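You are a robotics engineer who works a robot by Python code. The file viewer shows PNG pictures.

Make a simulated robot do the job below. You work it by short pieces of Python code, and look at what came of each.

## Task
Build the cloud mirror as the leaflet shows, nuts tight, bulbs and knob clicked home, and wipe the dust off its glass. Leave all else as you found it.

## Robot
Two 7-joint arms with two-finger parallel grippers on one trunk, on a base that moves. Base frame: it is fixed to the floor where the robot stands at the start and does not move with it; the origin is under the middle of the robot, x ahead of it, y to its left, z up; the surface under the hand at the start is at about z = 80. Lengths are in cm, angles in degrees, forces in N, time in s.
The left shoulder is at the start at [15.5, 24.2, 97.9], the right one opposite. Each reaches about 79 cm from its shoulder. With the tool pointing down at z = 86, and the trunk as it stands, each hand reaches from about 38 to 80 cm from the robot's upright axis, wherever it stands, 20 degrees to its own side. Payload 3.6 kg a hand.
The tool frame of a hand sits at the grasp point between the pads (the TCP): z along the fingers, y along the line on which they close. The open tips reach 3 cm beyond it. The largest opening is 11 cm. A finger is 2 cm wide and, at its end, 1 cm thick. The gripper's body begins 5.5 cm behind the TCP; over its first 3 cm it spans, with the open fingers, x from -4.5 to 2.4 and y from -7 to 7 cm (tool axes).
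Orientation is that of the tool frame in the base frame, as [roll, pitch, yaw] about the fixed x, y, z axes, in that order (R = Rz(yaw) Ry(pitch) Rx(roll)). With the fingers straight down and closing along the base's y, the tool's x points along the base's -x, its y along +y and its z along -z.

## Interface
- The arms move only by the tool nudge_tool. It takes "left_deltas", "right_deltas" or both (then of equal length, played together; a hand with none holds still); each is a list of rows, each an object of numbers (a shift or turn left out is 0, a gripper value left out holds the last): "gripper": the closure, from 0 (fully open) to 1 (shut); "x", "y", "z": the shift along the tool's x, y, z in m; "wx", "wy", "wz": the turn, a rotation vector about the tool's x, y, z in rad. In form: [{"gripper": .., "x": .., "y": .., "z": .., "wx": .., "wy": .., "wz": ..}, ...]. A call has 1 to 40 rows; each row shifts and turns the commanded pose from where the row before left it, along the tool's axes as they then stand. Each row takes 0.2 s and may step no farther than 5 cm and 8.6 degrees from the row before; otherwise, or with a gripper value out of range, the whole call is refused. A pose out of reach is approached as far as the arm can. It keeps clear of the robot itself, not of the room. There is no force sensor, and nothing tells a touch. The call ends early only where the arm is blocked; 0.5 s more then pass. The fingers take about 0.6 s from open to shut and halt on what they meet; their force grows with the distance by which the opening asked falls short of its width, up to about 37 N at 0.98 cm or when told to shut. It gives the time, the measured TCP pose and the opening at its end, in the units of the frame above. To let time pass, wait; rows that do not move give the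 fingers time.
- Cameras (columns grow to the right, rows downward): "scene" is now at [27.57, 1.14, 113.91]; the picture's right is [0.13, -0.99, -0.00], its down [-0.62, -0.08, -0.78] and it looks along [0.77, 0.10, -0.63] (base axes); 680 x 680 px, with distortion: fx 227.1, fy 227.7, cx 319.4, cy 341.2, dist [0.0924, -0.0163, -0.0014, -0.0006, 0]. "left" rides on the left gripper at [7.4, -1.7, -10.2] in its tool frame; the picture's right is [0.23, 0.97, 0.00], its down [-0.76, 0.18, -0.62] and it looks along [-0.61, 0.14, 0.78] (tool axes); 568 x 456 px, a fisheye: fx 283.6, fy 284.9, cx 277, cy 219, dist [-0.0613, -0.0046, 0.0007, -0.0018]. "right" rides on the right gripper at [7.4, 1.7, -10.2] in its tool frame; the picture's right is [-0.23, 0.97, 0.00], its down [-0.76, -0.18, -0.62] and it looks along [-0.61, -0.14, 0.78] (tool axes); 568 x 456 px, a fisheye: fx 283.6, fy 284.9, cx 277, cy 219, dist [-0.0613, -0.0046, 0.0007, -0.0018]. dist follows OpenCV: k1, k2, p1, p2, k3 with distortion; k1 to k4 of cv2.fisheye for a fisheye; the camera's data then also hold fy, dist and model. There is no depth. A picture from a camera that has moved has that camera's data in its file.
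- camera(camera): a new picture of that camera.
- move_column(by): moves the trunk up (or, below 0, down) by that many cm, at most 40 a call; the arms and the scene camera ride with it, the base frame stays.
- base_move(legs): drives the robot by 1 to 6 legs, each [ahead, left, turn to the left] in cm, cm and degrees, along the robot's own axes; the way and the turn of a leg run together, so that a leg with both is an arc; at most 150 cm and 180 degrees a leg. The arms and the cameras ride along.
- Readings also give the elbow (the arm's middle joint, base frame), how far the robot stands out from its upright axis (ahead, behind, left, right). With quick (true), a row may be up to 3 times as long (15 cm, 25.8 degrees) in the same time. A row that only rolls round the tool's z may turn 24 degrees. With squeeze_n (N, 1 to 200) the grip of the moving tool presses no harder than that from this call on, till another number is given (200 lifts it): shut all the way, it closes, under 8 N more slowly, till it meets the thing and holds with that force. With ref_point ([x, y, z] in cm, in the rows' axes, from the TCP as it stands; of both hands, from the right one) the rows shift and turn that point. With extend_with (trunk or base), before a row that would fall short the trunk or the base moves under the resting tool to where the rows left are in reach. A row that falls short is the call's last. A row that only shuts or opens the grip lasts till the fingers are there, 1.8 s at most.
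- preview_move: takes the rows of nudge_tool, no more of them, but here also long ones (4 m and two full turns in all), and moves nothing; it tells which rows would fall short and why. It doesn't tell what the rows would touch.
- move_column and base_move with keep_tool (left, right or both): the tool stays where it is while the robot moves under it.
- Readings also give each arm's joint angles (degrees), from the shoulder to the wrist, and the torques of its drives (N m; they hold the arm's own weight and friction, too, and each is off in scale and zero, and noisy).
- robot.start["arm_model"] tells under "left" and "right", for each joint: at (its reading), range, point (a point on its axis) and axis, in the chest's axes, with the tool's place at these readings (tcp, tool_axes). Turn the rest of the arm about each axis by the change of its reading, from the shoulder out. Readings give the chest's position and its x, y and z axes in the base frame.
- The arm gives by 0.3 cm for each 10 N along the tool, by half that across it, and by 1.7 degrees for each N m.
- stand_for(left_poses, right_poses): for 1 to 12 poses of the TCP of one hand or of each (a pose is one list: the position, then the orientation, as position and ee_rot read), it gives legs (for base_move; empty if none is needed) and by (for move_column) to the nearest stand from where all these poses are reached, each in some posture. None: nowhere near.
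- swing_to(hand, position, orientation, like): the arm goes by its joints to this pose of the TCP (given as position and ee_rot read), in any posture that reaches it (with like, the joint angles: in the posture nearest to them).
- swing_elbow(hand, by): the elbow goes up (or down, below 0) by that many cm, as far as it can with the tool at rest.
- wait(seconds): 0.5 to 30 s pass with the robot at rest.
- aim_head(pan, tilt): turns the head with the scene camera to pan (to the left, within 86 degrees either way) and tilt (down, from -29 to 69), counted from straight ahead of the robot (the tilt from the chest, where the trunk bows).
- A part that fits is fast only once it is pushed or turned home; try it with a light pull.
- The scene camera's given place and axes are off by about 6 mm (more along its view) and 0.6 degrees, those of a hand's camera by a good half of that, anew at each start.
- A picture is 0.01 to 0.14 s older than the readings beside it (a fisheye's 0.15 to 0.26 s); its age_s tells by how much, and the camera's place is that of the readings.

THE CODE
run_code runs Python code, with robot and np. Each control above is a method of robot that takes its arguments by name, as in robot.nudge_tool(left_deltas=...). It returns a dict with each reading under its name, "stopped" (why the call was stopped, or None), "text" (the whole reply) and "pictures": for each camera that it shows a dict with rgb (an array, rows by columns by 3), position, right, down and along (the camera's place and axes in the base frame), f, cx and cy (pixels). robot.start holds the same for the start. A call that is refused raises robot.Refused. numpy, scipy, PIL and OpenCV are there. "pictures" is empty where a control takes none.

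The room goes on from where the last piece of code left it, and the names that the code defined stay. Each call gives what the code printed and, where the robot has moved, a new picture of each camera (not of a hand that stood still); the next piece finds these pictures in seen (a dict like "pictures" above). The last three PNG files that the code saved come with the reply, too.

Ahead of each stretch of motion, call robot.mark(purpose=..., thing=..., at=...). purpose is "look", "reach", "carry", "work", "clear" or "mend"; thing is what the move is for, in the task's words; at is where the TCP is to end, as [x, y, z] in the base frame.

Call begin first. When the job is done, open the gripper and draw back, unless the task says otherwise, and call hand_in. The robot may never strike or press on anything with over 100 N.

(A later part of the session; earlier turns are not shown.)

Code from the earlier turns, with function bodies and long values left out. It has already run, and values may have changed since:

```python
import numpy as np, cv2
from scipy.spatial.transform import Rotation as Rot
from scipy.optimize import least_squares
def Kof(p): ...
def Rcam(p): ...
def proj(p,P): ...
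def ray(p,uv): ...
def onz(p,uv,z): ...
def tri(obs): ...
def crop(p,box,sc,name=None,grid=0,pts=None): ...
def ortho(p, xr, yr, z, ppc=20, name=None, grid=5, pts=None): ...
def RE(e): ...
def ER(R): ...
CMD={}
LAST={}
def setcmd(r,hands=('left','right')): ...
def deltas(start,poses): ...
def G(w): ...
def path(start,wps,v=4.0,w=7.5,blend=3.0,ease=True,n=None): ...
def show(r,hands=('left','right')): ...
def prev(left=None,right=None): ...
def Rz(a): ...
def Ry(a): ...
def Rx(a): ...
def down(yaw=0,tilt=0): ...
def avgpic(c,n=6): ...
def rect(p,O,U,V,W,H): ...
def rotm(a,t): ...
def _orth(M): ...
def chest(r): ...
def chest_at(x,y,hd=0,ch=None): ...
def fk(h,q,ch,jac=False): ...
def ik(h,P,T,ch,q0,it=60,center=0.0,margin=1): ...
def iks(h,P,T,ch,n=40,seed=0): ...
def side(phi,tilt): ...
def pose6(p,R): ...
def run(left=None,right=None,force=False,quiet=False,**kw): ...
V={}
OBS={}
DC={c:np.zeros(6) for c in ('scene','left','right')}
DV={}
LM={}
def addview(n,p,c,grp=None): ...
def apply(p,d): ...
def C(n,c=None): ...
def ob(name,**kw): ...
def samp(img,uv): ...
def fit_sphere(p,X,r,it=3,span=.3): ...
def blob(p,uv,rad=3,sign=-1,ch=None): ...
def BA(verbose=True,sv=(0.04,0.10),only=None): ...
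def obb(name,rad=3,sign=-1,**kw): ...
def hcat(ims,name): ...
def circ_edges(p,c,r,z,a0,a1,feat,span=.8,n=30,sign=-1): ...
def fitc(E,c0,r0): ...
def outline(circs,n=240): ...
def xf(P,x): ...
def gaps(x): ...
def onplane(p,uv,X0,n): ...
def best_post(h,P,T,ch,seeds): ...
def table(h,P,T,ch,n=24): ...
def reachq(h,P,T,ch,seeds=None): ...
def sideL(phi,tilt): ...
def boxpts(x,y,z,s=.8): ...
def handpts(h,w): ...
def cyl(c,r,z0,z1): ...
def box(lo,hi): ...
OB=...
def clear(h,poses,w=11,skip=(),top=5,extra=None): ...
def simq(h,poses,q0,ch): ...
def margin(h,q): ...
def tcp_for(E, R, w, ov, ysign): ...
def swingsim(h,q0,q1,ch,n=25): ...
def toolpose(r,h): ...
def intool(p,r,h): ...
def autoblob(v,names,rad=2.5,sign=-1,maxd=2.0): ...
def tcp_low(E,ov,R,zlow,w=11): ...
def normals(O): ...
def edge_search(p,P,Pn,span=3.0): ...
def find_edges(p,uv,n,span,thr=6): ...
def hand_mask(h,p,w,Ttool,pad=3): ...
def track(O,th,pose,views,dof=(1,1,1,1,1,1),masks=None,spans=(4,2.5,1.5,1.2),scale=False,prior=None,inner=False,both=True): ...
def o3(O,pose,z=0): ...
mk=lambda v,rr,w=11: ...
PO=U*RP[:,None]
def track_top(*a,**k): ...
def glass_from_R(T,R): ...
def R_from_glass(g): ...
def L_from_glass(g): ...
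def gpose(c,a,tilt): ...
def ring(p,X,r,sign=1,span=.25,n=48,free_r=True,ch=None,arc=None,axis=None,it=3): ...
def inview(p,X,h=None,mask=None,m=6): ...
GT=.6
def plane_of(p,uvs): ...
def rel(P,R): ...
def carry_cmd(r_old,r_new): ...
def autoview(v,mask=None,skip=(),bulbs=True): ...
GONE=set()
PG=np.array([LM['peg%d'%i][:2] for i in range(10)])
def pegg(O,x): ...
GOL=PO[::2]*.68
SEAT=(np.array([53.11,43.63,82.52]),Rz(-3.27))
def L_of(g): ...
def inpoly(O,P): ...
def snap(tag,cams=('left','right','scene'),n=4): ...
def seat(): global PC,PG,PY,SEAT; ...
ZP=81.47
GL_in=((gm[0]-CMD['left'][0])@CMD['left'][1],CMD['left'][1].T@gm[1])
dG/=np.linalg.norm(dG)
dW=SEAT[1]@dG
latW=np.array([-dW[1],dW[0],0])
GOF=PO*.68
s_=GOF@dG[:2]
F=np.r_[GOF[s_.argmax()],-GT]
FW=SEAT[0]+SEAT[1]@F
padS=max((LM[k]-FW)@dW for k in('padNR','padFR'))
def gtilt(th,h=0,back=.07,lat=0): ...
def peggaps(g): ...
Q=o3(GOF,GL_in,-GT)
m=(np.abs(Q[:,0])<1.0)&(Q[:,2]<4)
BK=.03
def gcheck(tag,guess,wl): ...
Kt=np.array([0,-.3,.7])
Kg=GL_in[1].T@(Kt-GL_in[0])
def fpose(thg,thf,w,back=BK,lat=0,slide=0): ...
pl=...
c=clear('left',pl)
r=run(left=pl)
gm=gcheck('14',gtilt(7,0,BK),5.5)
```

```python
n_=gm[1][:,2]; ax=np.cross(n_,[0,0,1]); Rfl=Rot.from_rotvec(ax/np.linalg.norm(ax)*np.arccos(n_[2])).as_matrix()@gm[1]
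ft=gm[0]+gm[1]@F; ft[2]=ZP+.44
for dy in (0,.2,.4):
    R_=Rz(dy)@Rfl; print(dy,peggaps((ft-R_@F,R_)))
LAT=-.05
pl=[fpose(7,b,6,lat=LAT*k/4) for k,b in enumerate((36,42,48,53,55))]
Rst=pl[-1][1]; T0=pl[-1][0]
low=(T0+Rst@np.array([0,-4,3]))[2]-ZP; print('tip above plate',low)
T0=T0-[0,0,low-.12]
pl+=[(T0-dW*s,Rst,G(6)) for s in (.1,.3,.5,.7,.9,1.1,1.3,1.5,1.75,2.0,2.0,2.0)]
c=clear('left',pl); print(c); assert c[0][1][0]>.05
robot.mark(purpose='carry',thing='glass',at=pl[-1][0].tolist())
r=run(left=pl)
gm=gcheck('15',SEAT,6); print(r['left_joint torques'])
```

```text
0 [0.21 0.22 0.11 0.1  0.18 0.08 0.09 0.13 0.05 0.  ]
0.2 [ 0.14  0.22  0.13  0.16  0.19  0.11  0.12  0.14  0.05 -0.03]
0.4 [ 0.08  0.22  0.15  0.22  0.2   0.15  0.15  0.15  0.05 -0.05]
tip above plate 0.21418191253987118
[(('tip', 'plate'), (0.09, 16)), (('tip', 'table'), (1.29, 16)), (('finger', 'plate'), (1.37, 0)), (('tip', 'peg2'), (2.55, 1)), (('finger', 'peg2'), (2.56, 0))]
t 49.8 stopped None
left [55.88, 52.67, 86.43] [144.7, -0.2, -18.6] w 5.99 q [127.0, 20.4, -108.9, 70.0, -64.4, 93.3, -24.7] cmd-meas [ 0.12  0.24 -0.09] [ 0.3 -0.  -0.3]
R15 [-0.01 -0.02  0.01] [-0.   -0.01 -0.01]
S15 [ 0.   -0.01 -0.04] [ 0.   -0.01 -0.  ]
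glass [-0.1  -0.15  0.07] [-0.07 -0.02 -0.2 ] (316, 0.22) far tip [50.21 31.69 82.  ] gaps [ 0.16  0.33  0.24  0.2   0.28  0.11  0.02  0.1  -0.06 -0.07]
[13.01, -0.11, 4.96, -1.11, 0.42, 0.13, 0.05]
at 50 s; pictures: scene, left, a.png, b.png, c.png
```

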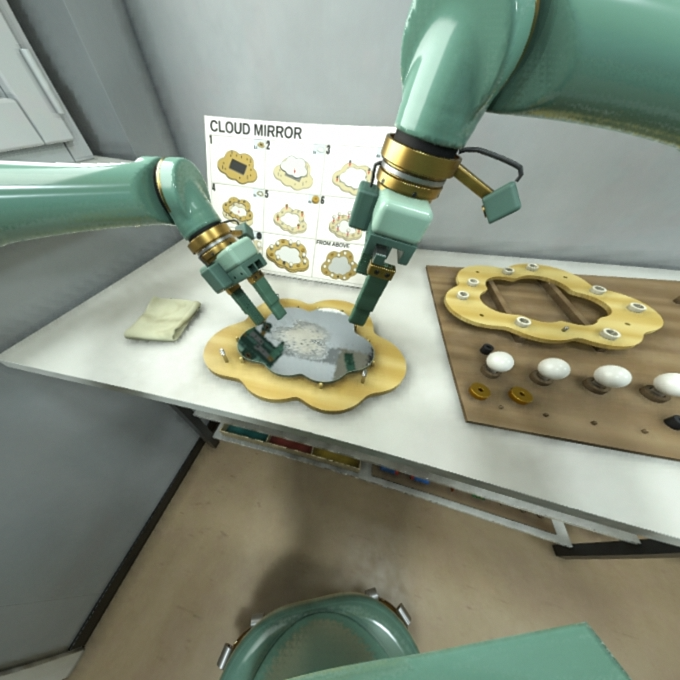

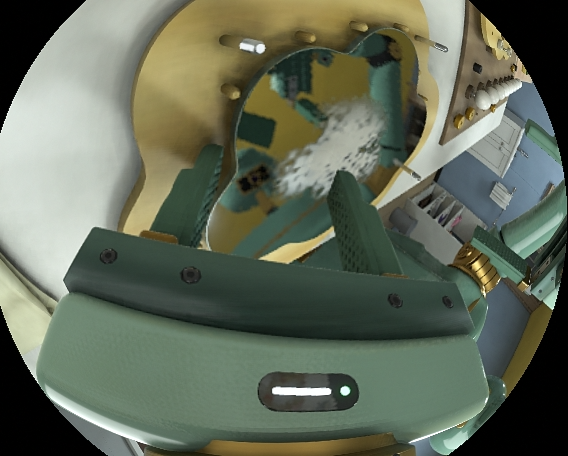

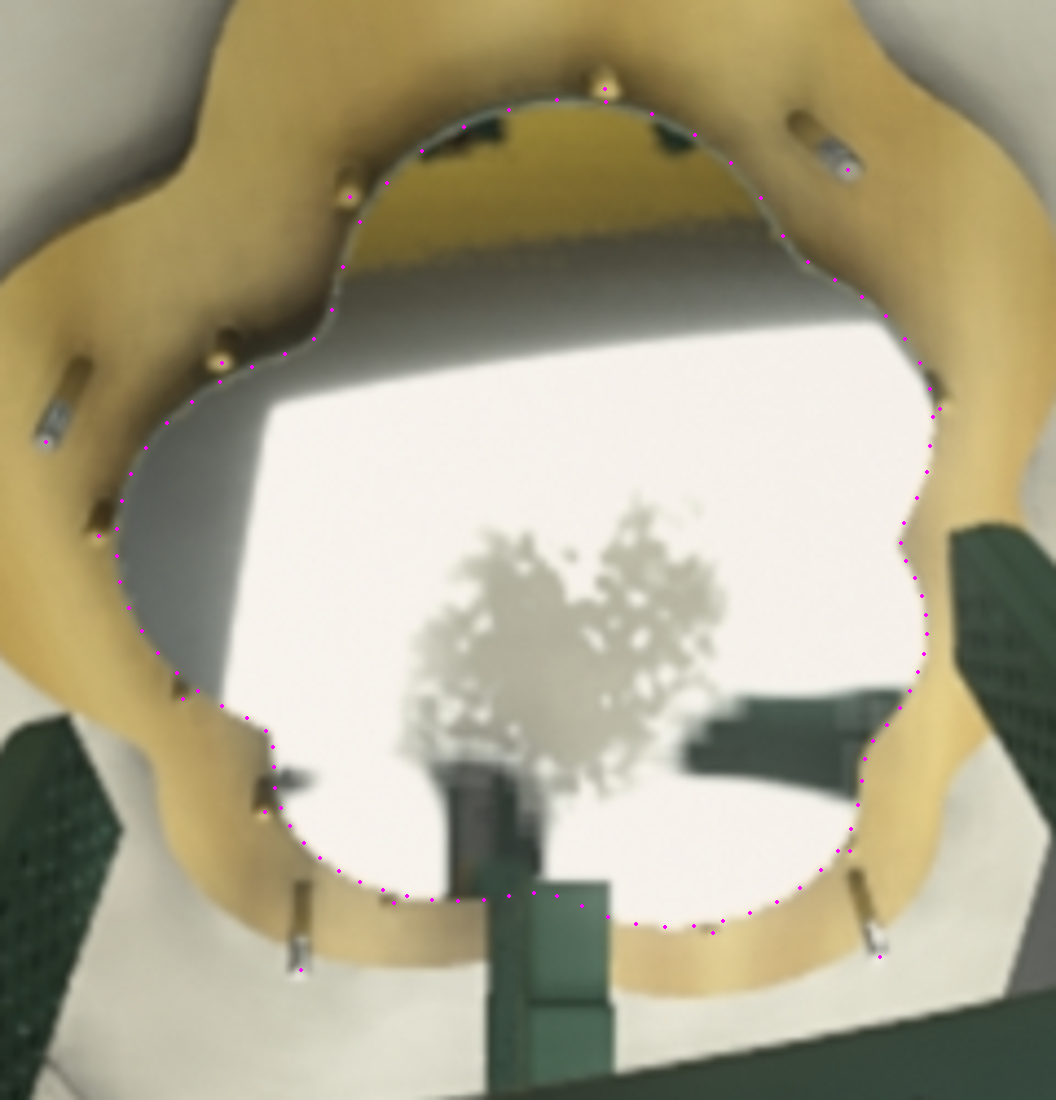

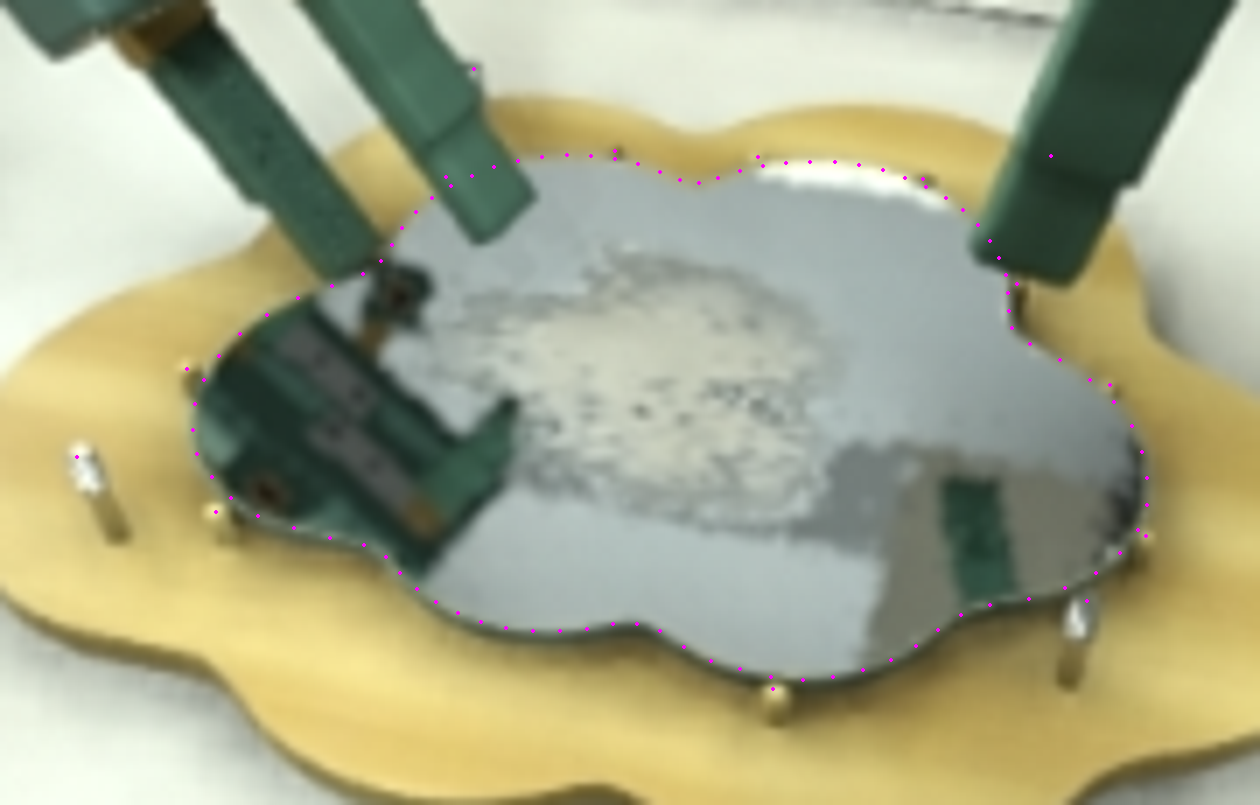

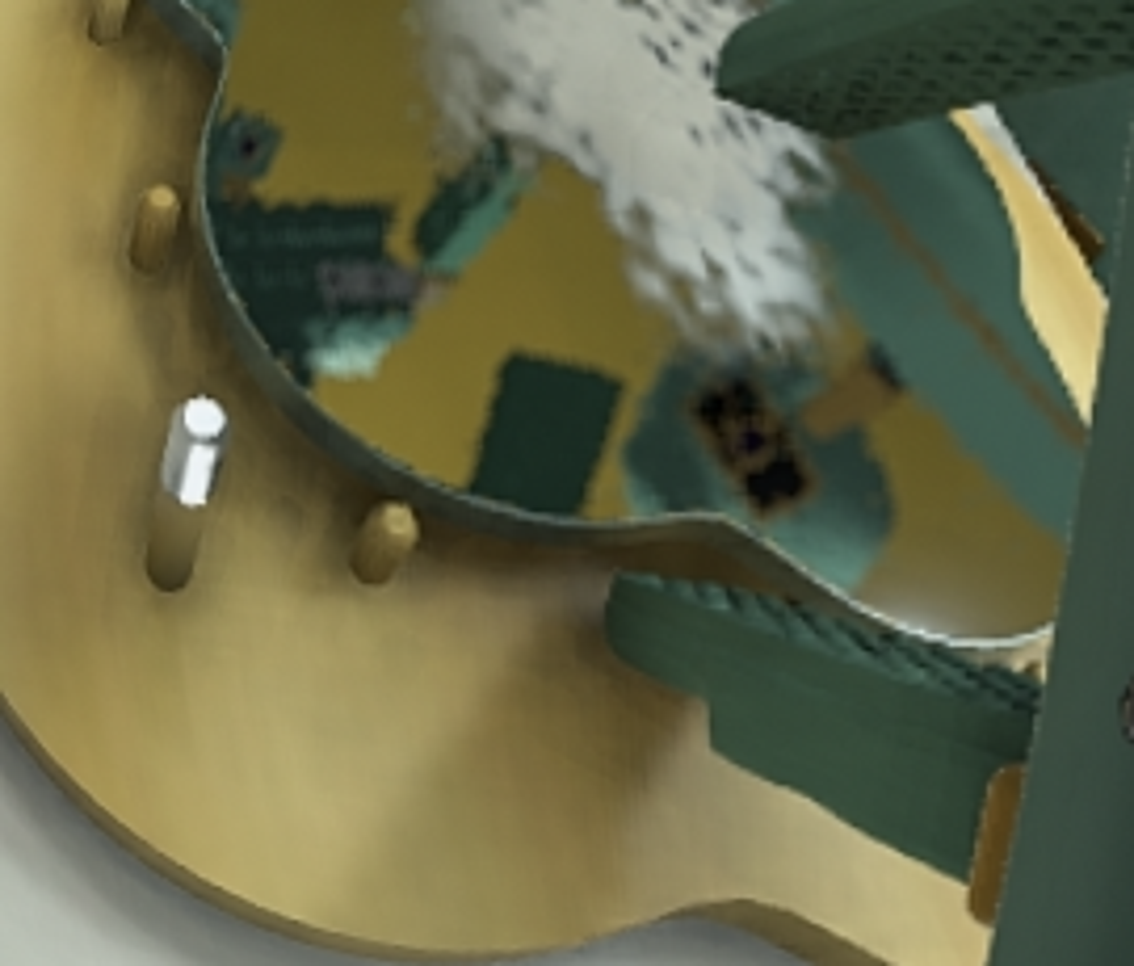

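```python
GLASS=(gm[0].copy(),gm[1].copy()); GW=o3(GOF,GLASS)[:,:2]
def polyob(O,z0,z1,holes=()):
    lo=O.min(0)-6; hi=O.max(0)+6; res=.05; W,H=((hi-lo)/res).astype(int)
    m=np.zeros((H,W),np.uint8); cv2.fillPoly(m,[((O-lo)/res).round().astype(np.int32)],1)
    for Hh in holes: cv2.fillPoly(m,[((Hh-lo)/res).round().astype(np.int32)],0)
    D=(cv2.distanceTransform(1-m,cv2.DIST_L2,5)-cv2.distanceTransform(m,cv2.DIST_L2,5))*res
    def f(P):
        ij=((P[:,:2]-lo)/res).round().astype(int); c=np.clip(ij,0,[W-1,H-1]); a=D[c[:,1],c[:,0]]+np.linalg.norm(ij-c,axis=1)*res
        b=np.maximum(z0-P[:,2],P[:,2]-z1); return np.where((a>0)&(b>0),np.hypot(a,b),np.maximum(a,b))
    return f
OB['glass']=polyob(GW,81.9,82.52); OB['plate']=polyob(o3(PO,(np.r_[SEAT[0][:2],ZP],SEAT[1]))[:,:2],80,ZP)
# frame on the tray: pose from its holes
def fit2d(A,B):
    a,b=A.mean(0),B.mean(0); H=(A-a).T@(B-b); ang=np.degrees(np.arctan2(H[0,1]-H[1,0],H[0,0]+H[1,1])); R=Rz(ang)[:2,:2]; return b-R@a,ang,(A-a)@R.T+b-B
KS=('NL','NR','FL','FR')
STUD=np.array([(LM['st'+k][:2]-SEAT[0][:2])@SEAT[1][:2,:2] for k in KS]); FT,FA,e=fit2d(STUD,np.array([LM['hole'+k][:2] for k in KS])); print('frame at',FT,FA,e)
OB['frame']=polyob(PO@Rz(FA)[:2,:2].T+FT,80,83.05,[PO*.6@Rz(FA)[:2,:2].T+FT])
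for k in LM:
    if k.startswith('sock'): OB[k]=cyl(LM[k],1.05,83,83.8)
def sph(c,r): return lambda P: np.linalg.norm(P-c,axis=1)-r
for i in range(8):
    OB['bulb%d'%i]=sph(LM['bulb%d'%i],1.57); OB['hold%d'%i]=cyl(LM['bulb%d'%i],1.35,80,82.0)
OB['sill']=lambda P: np.maximum(np.maximum(93.5-P[:,2],P[:,2]-98),(93-.1*(P[:,0]-40))-P[:,1]); OB['lwall']=lambda P:(97-.1*(P[:,0]-40))-P[:,1]
ch=chest(r); qR=r['right_joint angles']
def yawscan(h,xy,ztip,w,yaws,skip=(),q0=None):
    for y in yaws:
        P=np.r_[xy[:2],ztip+3]; c=clear(h,[(P,down(y))],w=w,skip=tuple(skip)+('tray','table','plate'),top=1)
        q,e,pts=ik(h,P,down(y),ch,q0 or [135,45,-100,95,-105,110,np.clip(240-y,-170,170)],center=.0,it=30)
        print('   yaw',y,c[0][0],c[0][1][0],q.round(0),round(e,1))
for k in ('spc0','spc1','spc2','spc3'):
    print(k); yawscan('right',LM[k],81.0,2.8,(90,120,150,180),skip=(k,))
for k in KS:
    print(k); yawscan('right',LM['st'+k],81.8,2.3,(90,120,150,180,220),skip=('st'+k,))
```

```text
frame at [72.51 -0.59] 0.297596756732149 [[-0.04  0.04]
 [ 0.    0.05]
 [-0.04 -0.14]
 [ 0.07  0.05]]
spc0
   yaw 90 ('finger', 'bulb0') 0.19 [ 139.   72. -111.  118. -116.  109.  118.] 0.0
   yaw 120 ('finger', 'bulb0') 0.48 [ 139.   72. -111.  118. -116.  109.   88.] 0.0
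   yaw 150 ('finger', 'bulb0') 1.78 [ 139.   72. -111.  118. -116.  109.   58.] 0.0
   yaw 180 ('finger', 'bulb0') 2.17 [ 139.   72. -111.  118. -116.  109.   28.] 0.0
spc1
   yaw 90 ('finger', 'bulb3') 0.13 [ 139.  112.  -99.  125. -143.  141.   67.] 0.0
   yaw 120 ('finger', 'bulb3') 0.49 [ 139.  112.  -99.  125. -143.  141.   37.] 0.0
   yaw 150 ('tip', 'nut2') 1.17 [ 139.  112.  -99.  125. -143.  141.    7.] 0.0
   yaw 180 ('tip', 'nut2') 1.02 [ 139.  112.  -99.  125. -143.  141.  -23.] 0.0
spc2
   yaw 90 ('tip', 'nut3') 0.57 [ 134.  102.  -93.   63. -151.  132.   18.] 0.0
   yaw 120 ('finger', 'bulb7') 0.44 [ 134.  102.  -93.   63. -151.  132.  -12.] 0.0
   yaw 150 ('finger', 'bulb6') -0.82 [ 134.  102.  -93.   63. -151.  132.  -42.] 0.0
   yaw 180 ('finger', 'bulb7') -1.03 [ 134.  102.  -93.   63. -151.  132.  -72.] 0.0
spc3
   yaw 90 ('finger', 'bulb7') -0.57 [ 127.  105.  -85.   57. -151.  130.   11.] 0.0
   yaw 120 ('finger', 'bulb7') -0.68 [ 127.  105.  -85.   57. -151.  130.  -19.] 0.0
   yaw 150 ('finger', 'bulb7') 0.58 [ 127.  105.  -85.   57. -151.  130.  -49.] 0.0
   yaw 180 ('finger', 'bulb7') 1.47 [ 127.  105.  -85.   57. -151.  130.  -79.] 0.0
NL
   yaw 90 ('tip', 'glass') 0.35 [ 127.   -8.  -97.   74. -105.  103.  157.] 0.0
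   yaw 120 ('tip', 'glass') 1.24 [ 127.   -8.  -97.   74. -105.  103.  127.] 0.0
   yaw 150 ('tip', 'peg0') 0.43 [ 127.   -8.  -97.   74. -105.  103.   97.] 0.0
   yaw 180 ('tip', 'peg0') 0.23 [ 127.   -8.  -97.   74. -105.  103.   67.] 0.0
   yaw 220 ('tip', 'peg0') 0.12 [ 127.   -8.  -97.   74. -105.  103.   27.] 0.0
NR
   yaw 90 ('tip', 'glass') -0.17 [ 130.   35.  -97.  125. -108.  102.  164.] 0.0
   yaw 120 ('tip', 'glass') -0.17 [ 130.   35.  -97.  125. -108.  102.  134.] 0.0
   yaw 150 ('tip', 'glass') -0.17 [ 130.   35.  -97.  125. -108.  102.  104.] 0.0
   yaw 180 ('tip', 'glass') -0.17 [ 130.   35.  -97.  125. -108.  102.   74.] 0.0
   yaw 220 ('tip', 'glass') 0.4 [ 130.   35.  -97.  125. -108.  102.   34.] 0.0
FL
   yaw 90 ('tip', 'glass') -0.17 [ 125.   -5. -104.   47. -105.  106.  124.] 0.0
   yaw 120 ('tip', 'glass') -0.07 [ 125.   -5. -104.   47. -105.  106.   94.] 0.0
   yaw 150 ('tip', 'glass') -0.17 [ 125.   -5. -104.   47. -105.  106.   64.] 0.0
   yaw 180 ('tip', 'glass') 0.25 [ 125.   -5. -104.   47. -105.  106.   34.] 0.0
   yaw 220 ('tip', 'peg2') 0.55 [ 125.   -5. -104.   47. -105.  106.   -6.] 0.0
FR
   yaw 90 ('tip', 'glass') 0.14 [ 129.   30. -103.   91. -108.  103.  135.] 0.0
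   yaw 120 ('tip', 'peg6') 0.79 [ 129.   30. -103.   91. -108.  103.  105.] 0.0
   yaw 150 ('tip', 'glass') 0.46 [ 129.   30. -103.   91. -108.  103.   75.] 0.0
   yaw 180 ('tip', 'glass') -0.17 [ 129.   30. -103.   91. -108.  103.   45.] 0.0
   yaw 220 ('tip', 'glass') -0.17 [ 129.   30. -103.   91. -108.  103.    5.] 0.0
at 50 s; pictures: none, as the robot has not moved
```

```python
def hold(ps,n=2): return list(ps)+[ps[-1]]*n
def route(h,wps,w0=None,**k):
    w0=LAST[h+'_grip_width'] if w0 is None else w0
    k.setdefault('v',4.5); k.setdefault('w',8.0)
    return path(CMD[h]+[G(w0)],wps,**k)
def safe(h,ps,minc=.15,**k):
    c=clear(h,ps,**k); print(h,'clear',c[:3]); assert c[0][1][0]>minc,c
def approach(h,xy,yaw,ztip,w,zs=90.5,skip=(),up=None):
    R_=down(yaw); p0,R0=CMD[h]; wps=[]
    if p0[2]<zs-1: wps.append((np.r_[p0[:2],zs],R0,G(LAST[h+'_grip_width'])))
    wps+=[(np.r_[xy[:2],zs],R_,G(w))]
    a=route(h,wps+[(np.r_[xy[:2],ztip+3+2.2],R_,G(w))],blend=3,ease=True)
    a+=[(np.r_[xy[:2],ztip+3+d],R_,G(w)) for d in (1.0,.25,0)]
    return a
pl=route('left',[(CMD['left'][0]-CMD['left'][1][:,2]*5+[0,1,0],CMD['left'][1],G(6)),([56,76,96],down(170),G(7))],v=3.5)
pr=approach('right',LM['spc0'],170,81.05,2.8)
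safe('left',pl[1:],w=6); safe('right',pr,skip=('spc0',))
robot.mark(purpose='reach',thing='spacer',at=pr[-1][0].tolist())
r=run(left=pl,right=hold(pr,1))
r=run(right=[(pr[-1][0],pr[-1][1],1.0)]+[(pr[-1][0],pr[-1][1],1.0)])
L16,R16,S16=snap('16')
u=proj(C('R16'),LM['spc0'])[0].astype(int); print(u)
def gam(im,g=.6): return im.point(lambda v:int(255*(v/255)**g))
gam(crop(R16,(u[0]-45,u[1]-50,u[0]+45,u[1]+40),11,grid=10,pts=proj(C('R16'),LM['spc0']))).save('a.png')
```

```text
left clear [(('tip', 'plate'), (3.65, 0)), (('tip', 'cloth'), (4.75, 1)), (('tip', 'glass'), (4.78, 0))]
right clear [(('tip', 'tray'), (0.4, 15)), (('tip', 'table'), (0.75, 15)), (('tip', 'bulb0'), (2.32, 13))]
t 54.1 stopped None
left [55.92, 75.94, 95.81] [179.7, -0.1, -9.7] w 6.96 q [147.5, 27.4, -126.5, 61.0, -89.8, 110.0, -39.4] cmd-meas [0.08 0.06 0.19] [ 0.3  0.  -0.3]
right [57.58, 11.9, 84.17] [179.9, -0.1, -10.0] w 2.86 q [141.9, 71.2, -113.9, 118.7, -114.9, 108.7, 38.3] cmd-meas [-0.05 -0.01 -0.12] [0.1 0.1 0. ]
t 54.9 stopped None
right [57.55, 11.9, 84.2] [179.9, -0.1, -10.0] w 1.39 q [142.0, 71.2, -113.9, 118.7, -114.9, 108.8, 38.3] cmd-meas [-0.02 -0.01 -0.15] [0.1 0.1 0. ]
[279 182]
at 55 s; pictures: scene, right, left, a.png
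```

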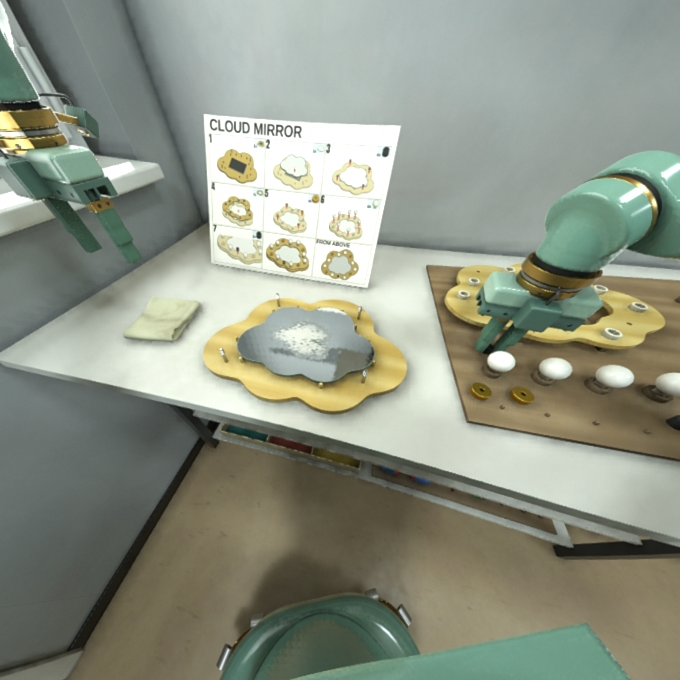

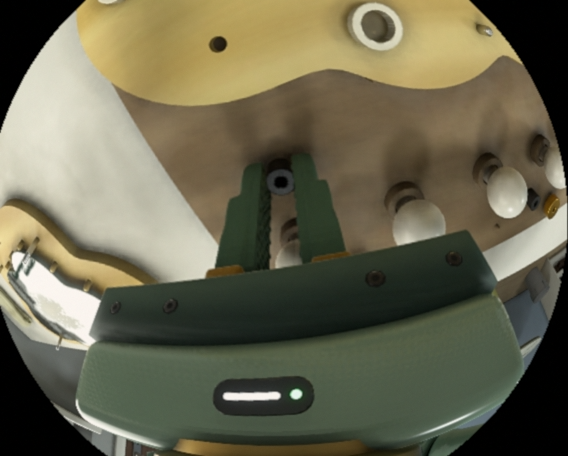

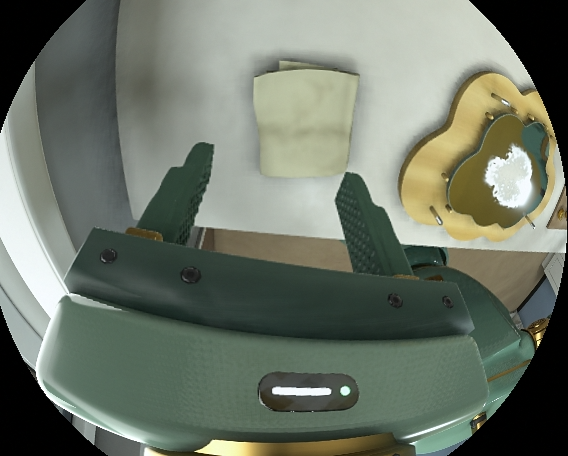

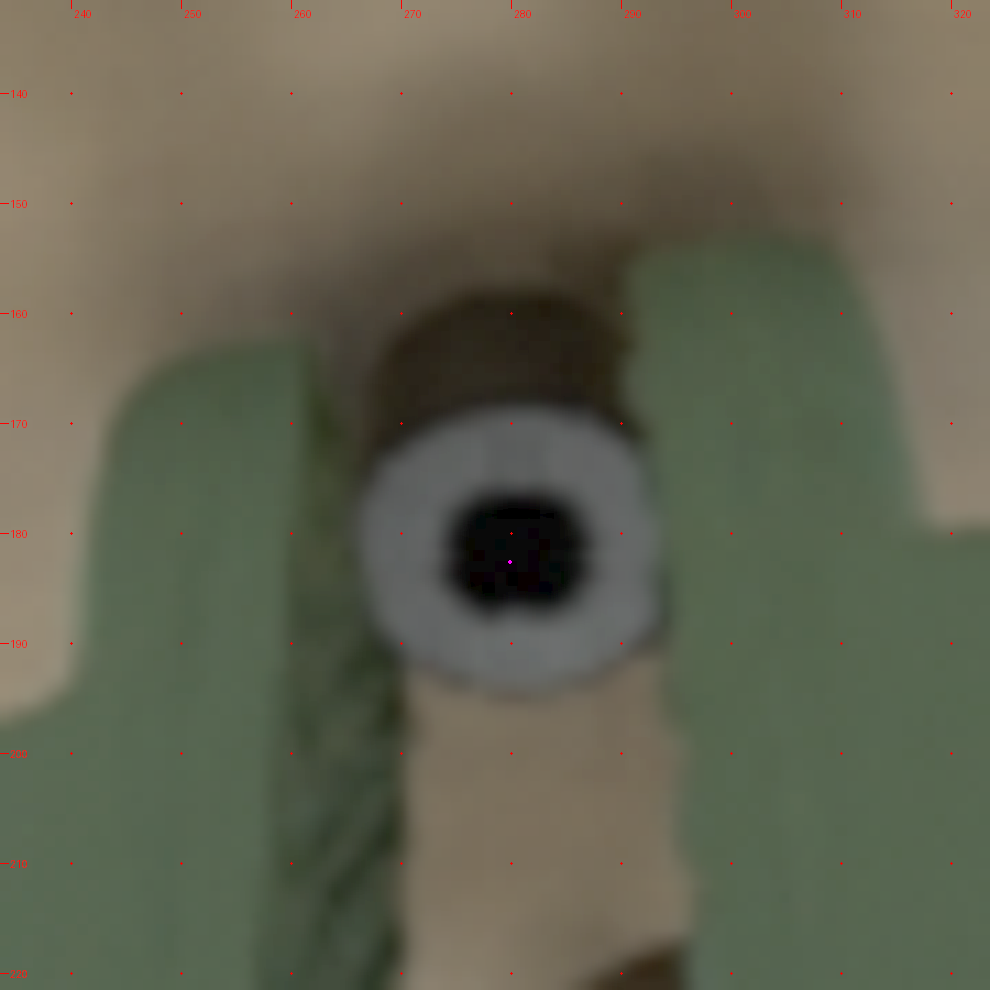

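```python
def register(v,sv=(.08,.12),extra=None,sig=.35):
    ks=[k for k in OBS if v in OBS[k] and k in LM]; X=[LM[k] for k in ks]; UV=[OBS[k][v] for k in ks]
    if extra: X+=[e[0] for e in extra]; UV+=[e[1] for e in extra]
    if not X: return
    X=np.array(X); UV=np.array(UV); SVv=np.array([sv[0]]*3+[sv[1]]*3)
    s=least_squares(lambda d:np.r_[((proj(apply(V[v],DC[V[v]['cam']]+d),X)-UV)/sig).ravel(),d/SVv],np.zeros(6),loss='soft_l1',f_scale=2)
    DV[v]=s.x; print(v,'reg',s.x,'n',len(X),'rms %.2f'%np.sqrt((s.fun[:-6]**2).mean()*sig**2))
def tocam(p,X): return (np.array(X)-p['position'])@Rcam(p)
def fromcam(p,Xc): return np.array(p['position'])+Rcam(p)@Xc
def maskof(v,h='right',pad=8,r_=None):
    r_=r_ or r; return hand_mask(h,C(v),r_[h+'_grip_width'],toolpose(r_,h),pad)
GONE.add('spc0'); autoview('R16',maskof('R16',pad=14)); register('R16')
X,rr,q=ring(C('R16'),LM['spc0'],.33,span=.12); X2,rr2,q2=ring(C('R16'),X,.7,sign=-1,span=.1,arc=(-70,50)); print(X-LM['spc0'],rr,q)
HELD=tocam(C('R16'),X); HOLE=proj(C('R16'),X)[0]; print(HELD,HOLE,'in tool',(X-r['right_position'])@CMD['right'][1])
def carry(h,xy,yaw,z,zs=91.0,part=None):
    p0,R0=CMD[h]; R_=down(yaw); off=np.zeros(3) if part is None else R_@part
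    tgt=np.r_[np.array(xy[:2])-off[:2],z]
    a=[(p0+[0,0,.5],R0),(p0+[0,0,1.8],R0)]
    a+=path(a[-1],[(np.r_[p0[:2],zs],R0),(np.r_[tgt[:2],max(zs,z)],R_),(tgt,R_)],v=4.5,w=8,blend=3)
    return a
part=(X-r['right_position'])@CMD['right'][1]
pr=carry('right',LM['stFL'],210,89.9,zs=90.5,part=part)
heldS=boxpts((-.7,.7),(-.7,.7),(2.1,3.5),.4); safe('right',pr[1:],w=1.4,extra=heldS,skip=('spc0',))
robot.mark(purpose='carry',thing='spacer',at=np.r_[LM['stFL'][:2],84.95].tolist())
r=run(right=hold(pr,2))
L17,R17,S17=snap('17')
pts=np.vstack([[LM[k] for k in ('stNR','stFR','stNL','stFL','sbFL','sbFR')],[LM['peg%d'%i] for i in range(10)],[fromcam(C('R17'),HELD)]])
gam(crop(R17,(215,105,345,205),9,grid=10,pts=proj(C('R17'),pts)),.8).save('a.png')
```

```text
R16 bulb2(1.1,-1.4) XholeNL(4.5,-2.8) sockNL(2.5,-2.2)
R16 reg [-0.09  0.08  0.06 -0.06  0.01 -0.02] n 2 rms 0.12
[-0.06  0.09  0.  ] 0.36083545063423944 (48, 0.009)
[ 0.18 -1.88 14.39] [280.52 181.97] in tool [-0.09 -0.06  2.18]
right clear [(('held', 'tray'), (1.7, 0)), (('held', 'stFL'), (1.8, 12)), (('held', 'table'), (2.05, 0))]
t 58.3 stopped None
right [62.45, 51.91, 89.91] [179.6, 0.1, 30.0] w 1.39 q [131.3, -8.3, -107.0, 40.9, -100.2, 112.4, -2.2] cmd-meas [ 0.09 -0.14 -0.01] [ 0.4  0.1 -0. ]
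at 58 s; pictures: scene, right, a.png
```

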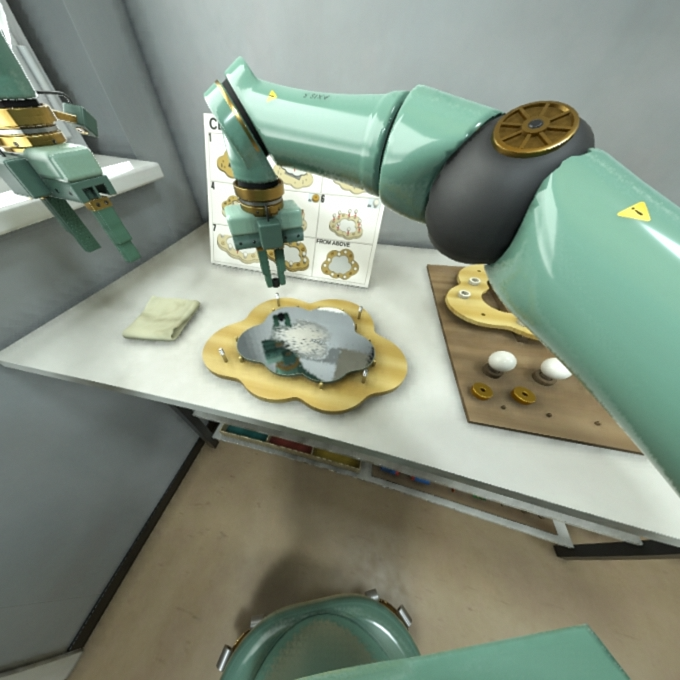

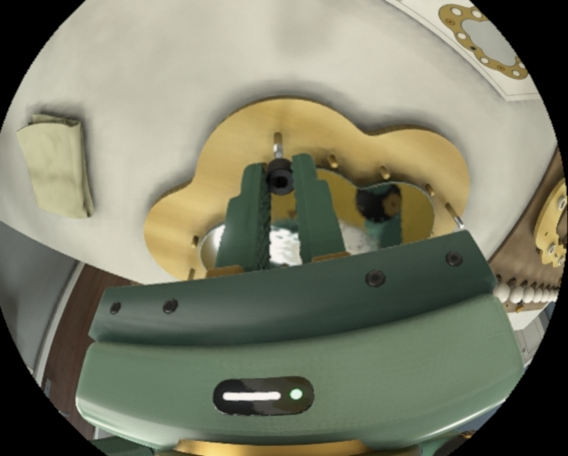

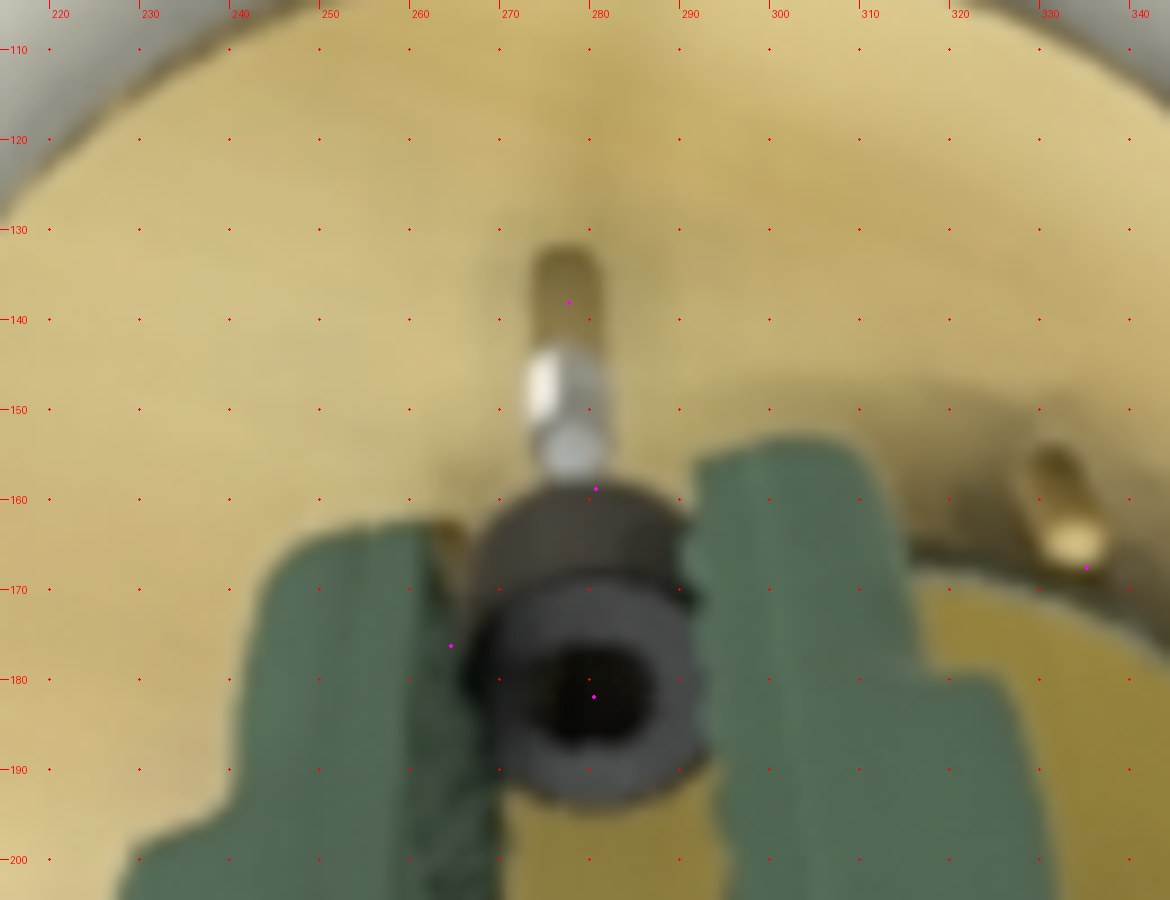

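```python
hcat([gam(crop(R17,(370,150,480,245),7,grid=10,pts=proj(C('R17'),pts)),.8),gam(crop(R17,(170,220,230,290),7,grid=10,pts=proj(C('R17'),pts)),.8)],'a.png')
Xb,rb,q=ring(C('R17'),onz(C('R17'),[(277.4,135.3)],ZP)[0],.27,sign=1,span=.1,arc=(-60,120),n=24); print(proj(C('R17'),Xb),rb,q)
Xh,rh,q=ring(C('R16'),onz(C('R16'),[(218,44.5)],83.03)[0],.34,span=.12); print('frame hole',proj(C('R16'),Xh),rh,q); ob('holeNL',R16=proj(C('R16'),Xh)[0])
for i in (1,2):
    u,a_,n,sd_=fit_sphere(C('R16'),LM['bulb%d'%i],1.55); print(i,u,u-proj(C('R16'),LM['bulb%d'%i]),n,sd_)
S=proj(C('S17'),LM['stFL'])[0].astype(int)
crop(S17,(S[0]-25,S[1]-35,S[0]+25,S[1]+20),14,'b.png',grid=10,pts=proj(C('S17'),pts))
```

```text
[[277.3  135.01]] 0.2644147308710445 (24, 0.003)
frame hole [[217.42  43.93]] 0.3564635337933696 (48, 0.002)
1 [418.9  227.89] [[-0.2   0.12]] 39 0.1638796750024955
2 [507.13 191.96] [[-0.15  0.01]] 66 0.12089709558075282
at 58 s; pictures: a.png, b.png
```

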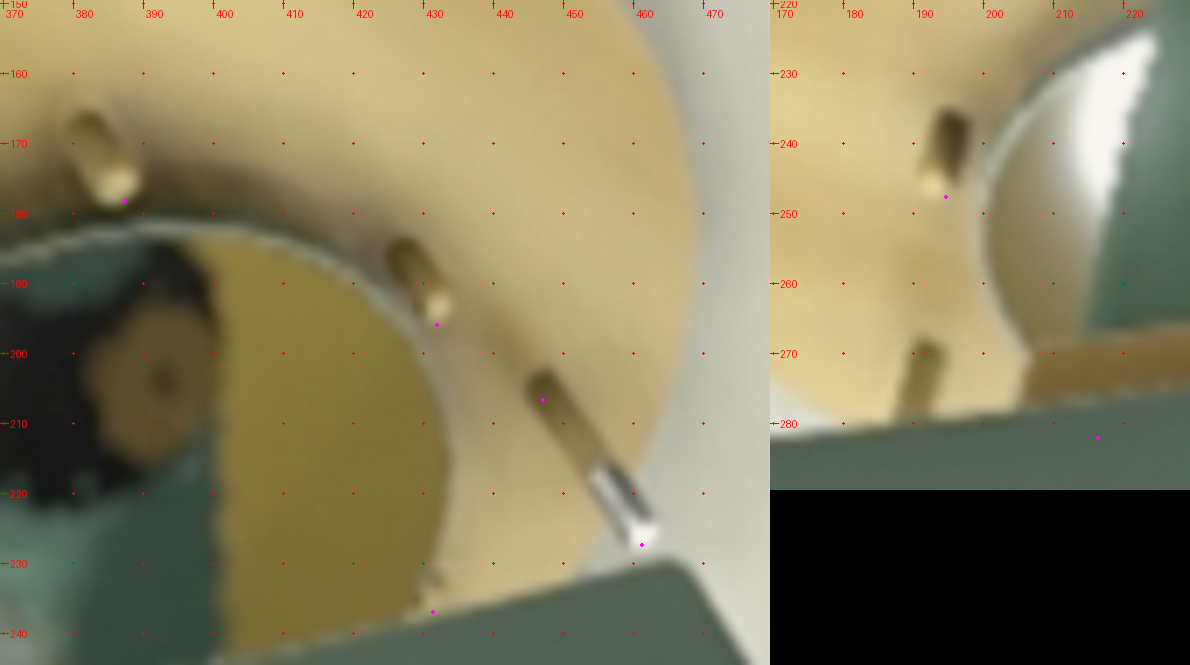

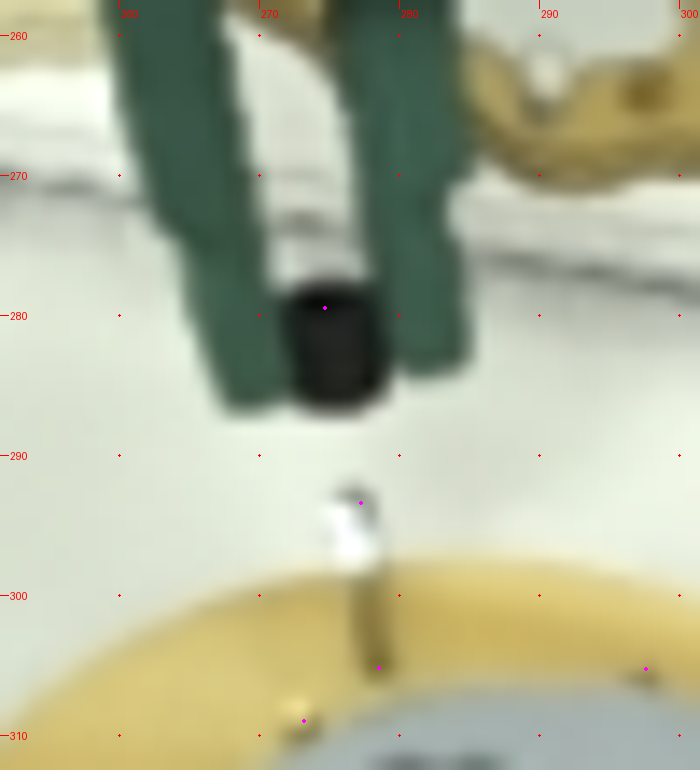

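```python
for k,u in dict(stFL=(278.3,154.9),sbFL=(277.3,135.0),peg3=(333.7,165),peg4=(386,176.3),peg5=(432.2,193.3),stFR=(461.2,225.8),sbFR=(446.8,204.8),peg1=(192.8,246),sbNL=(192.3,270.3)).items(): ob(k,R17=u)
ob('bulb1',R16=(418.9,227.89))
src=open('lib4.py').read().replace("        for i,k in enumerate(names):\n            if k in PRI","        for a,b,sg in TIES:\n            if a in names and b in names: out.append((X[names.index(a),:2]-X[names.index(b),:2])/sg)\n        for i,k in enumerate(names):\n            if k in PRI")
exec(src[src.index('def BA('):src.index('ZG=[]')])
TIES=[('st'+k,'sb'+k,.03) for k in KS]
import io,contextlib
def BAq(only,**k):
    b=io.StringIO()
    with contextlib.redirect_stdout(b): BA(only=only,sv=(.07,.12),**k)
    import re as _re
    print('\n'.join(l for l in b.getvalue().split('\n') if not _re.match(r'[LRS]\d',l) or l.split()[0] in SHOW))
SHOW=['R16','R17','R12','R10']; BAq(['st','sb','hole'])
X,rr,q=ring(C('R16'),LM['spc0'],.35,span=.12); HELD=tocam(C('R16'),X); print(HELD)
p=C('R17'); W=fromcam(p,HELD); axis=Rcam(p)@(Rcam(C('R16')).T@[0,0,1.]); Wb=W-axis*1.35
tip=onz(p,[OBS['stFL']['R17']],LM['stFL'][2])[0]; print('spacer bottom',Wb,'axis',axis,'tip',tip,LM['stFL'],'base',onz(p,[OBS['sbFL']['R17']],ZP))
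```

```text
scene [ 0.04 -0.06 -0.67  0.34  0.21 -0.54] +- [0.05 0.07 0.05 0.08 0.06 0.06]
left [ 0.02  0.3  -0.01 -0.16  0.02  0.23] +- [0.05 0.05 0.04 0.07 0.07 0.07]
right [-0.24  0.08  0.   -0.29  0.22  0.2 ] +- [0.04 0.05 0.05 0.07 0.06 0.06]
R10 19 rms 0.25 [ 0.    0.06 -0.    0.    0.02 -0.05] []
R12 7 rms 0.24 [ 0.03 -0.06 -0.05  0.09  0.05  0.01] []
R16 4 rms 0.06 [-0.07  0.03  0.04 -0.05 -0.   -0.01] []
R17 9 rms 0.17 [ 0.06  0.08  0.05 -0.07  0.06 -0.01] []
holeNL [65.04 11.49 83.01] +- [0.04 0.03 0.05] 12
holeNR [ 66.55 -11.68  83.01] +- [0.05 0.04 0.05] 9
holeFL [81.35  8.21 83.01] +- [0.06 0.04 0.05] 9
holeFR [81.45 -9.11 83.03] +- [0.07 0.05 0.05] 8
sbNR [46.48 33.04 81.41] +- [0.03 0.04 0.05] 7
sbNL [46.35 56.24 81.43] +- [0.04 0.05 0.05] 6
sbFR [61.6  34.69 81.41] +- [0.04 0.04 0.05] 6
sbFL [62.51 51.94 81.36] +- [0.04 0.04 0.05] 4
stNR [46.5  33.05 84.54] +- [0.03 0.04 0.05] 7
stNL [46.36 56.25 84.52] +- [0.04 0.05 0.05] 4
stFR [61.6  34.69 84.54] +- [0.04 0.04 0.05] 5
stFL [62.51 51.9  84.53] +- [0.04 0.04 0.05] 5

[ 0.18 -1.88 14.37]
spacer bottom [62.51 51.82 86.28] axis [0.   0.01 1.  ] tip [62.51 51.9  84.53] [62.51 51.9  84.53] base [[62.58 51.94 81.47]]
at 58 s; pictures: none, as the robot has not moved
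```

```python
def insert(h,dxy,dz1,dz2,steps1=None):
    p0,R0=CMD[h]; m0=np.array(LAST[h+'_position']); d=np.r_[dxy,0]
    zs=steps1 or [.25,.55,.72,.86,1.0]
    r1=run(**{h:hold([(p0+d+[0,0,dz1*z],R0) for z in zs],1)},quiet=True)
    e=np.array(r1[h+'_position'])-m0-d-[0,0,dz1]; print('after first part, off by',e,r1[h+'_joint torques'])
    if e[2]>.25: return r1,False
    if dz2 is None: return r1,True
    n=max(3,int(abs(dz2-dz1)/.7)+1); zz=np.linspace(dz1,dz2,n+1)[1:]; zz[-2]=(zz[-2]+zz[-1])/2
    r1=run(**{h:hold([(p0+d+[0,0,z],R0) for z in zz],1)},quiet=True)
    e=np.array(r1[h+'_position'])-m0-d-[0,0,dz2]; print('at the end, off by',e,r1[h+'_joint torques'])
    return r1,e[2]<.3
print(r['right_joint torques'])
robot.mark(purpose='carry',thing='spacer',at=np.r_[LM['stFL'][:2],85.1].tolist())
r,ok=insert('right',[.02,.09],83.9-Wb[2],ZP+.03-Wb[2]); print(ok)
R18,S18=snap('18',('right','scene'))
pts=np.vstack([[LM[k] for k in ('stNR','stFR','stNL','stFL','sbFL','sbFR')],[LM['peg%d'%i] for i in range(10)]])
gam(crop(R18,(215,125,345,225),8,grid=10,pts=proj(C('R18'),pts)),.8).save('a.png')
```

```text
[17.23, 2.94, 4.96, -2.73, 0.04, -0.18, -0.01]
after first part, off by [ 0.01  0.04 -0.02] [18.35, 2.35, 4.76, -2.71, 0.03, -0.14, -0.08]
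at the end, off by [ 0.14 -0.04  0.05] [17.37, 3.15, 4.84, -2.87, -0.28, -0.29, -0.05]
True
at 61 s; pictures: scene, right, a.png
```

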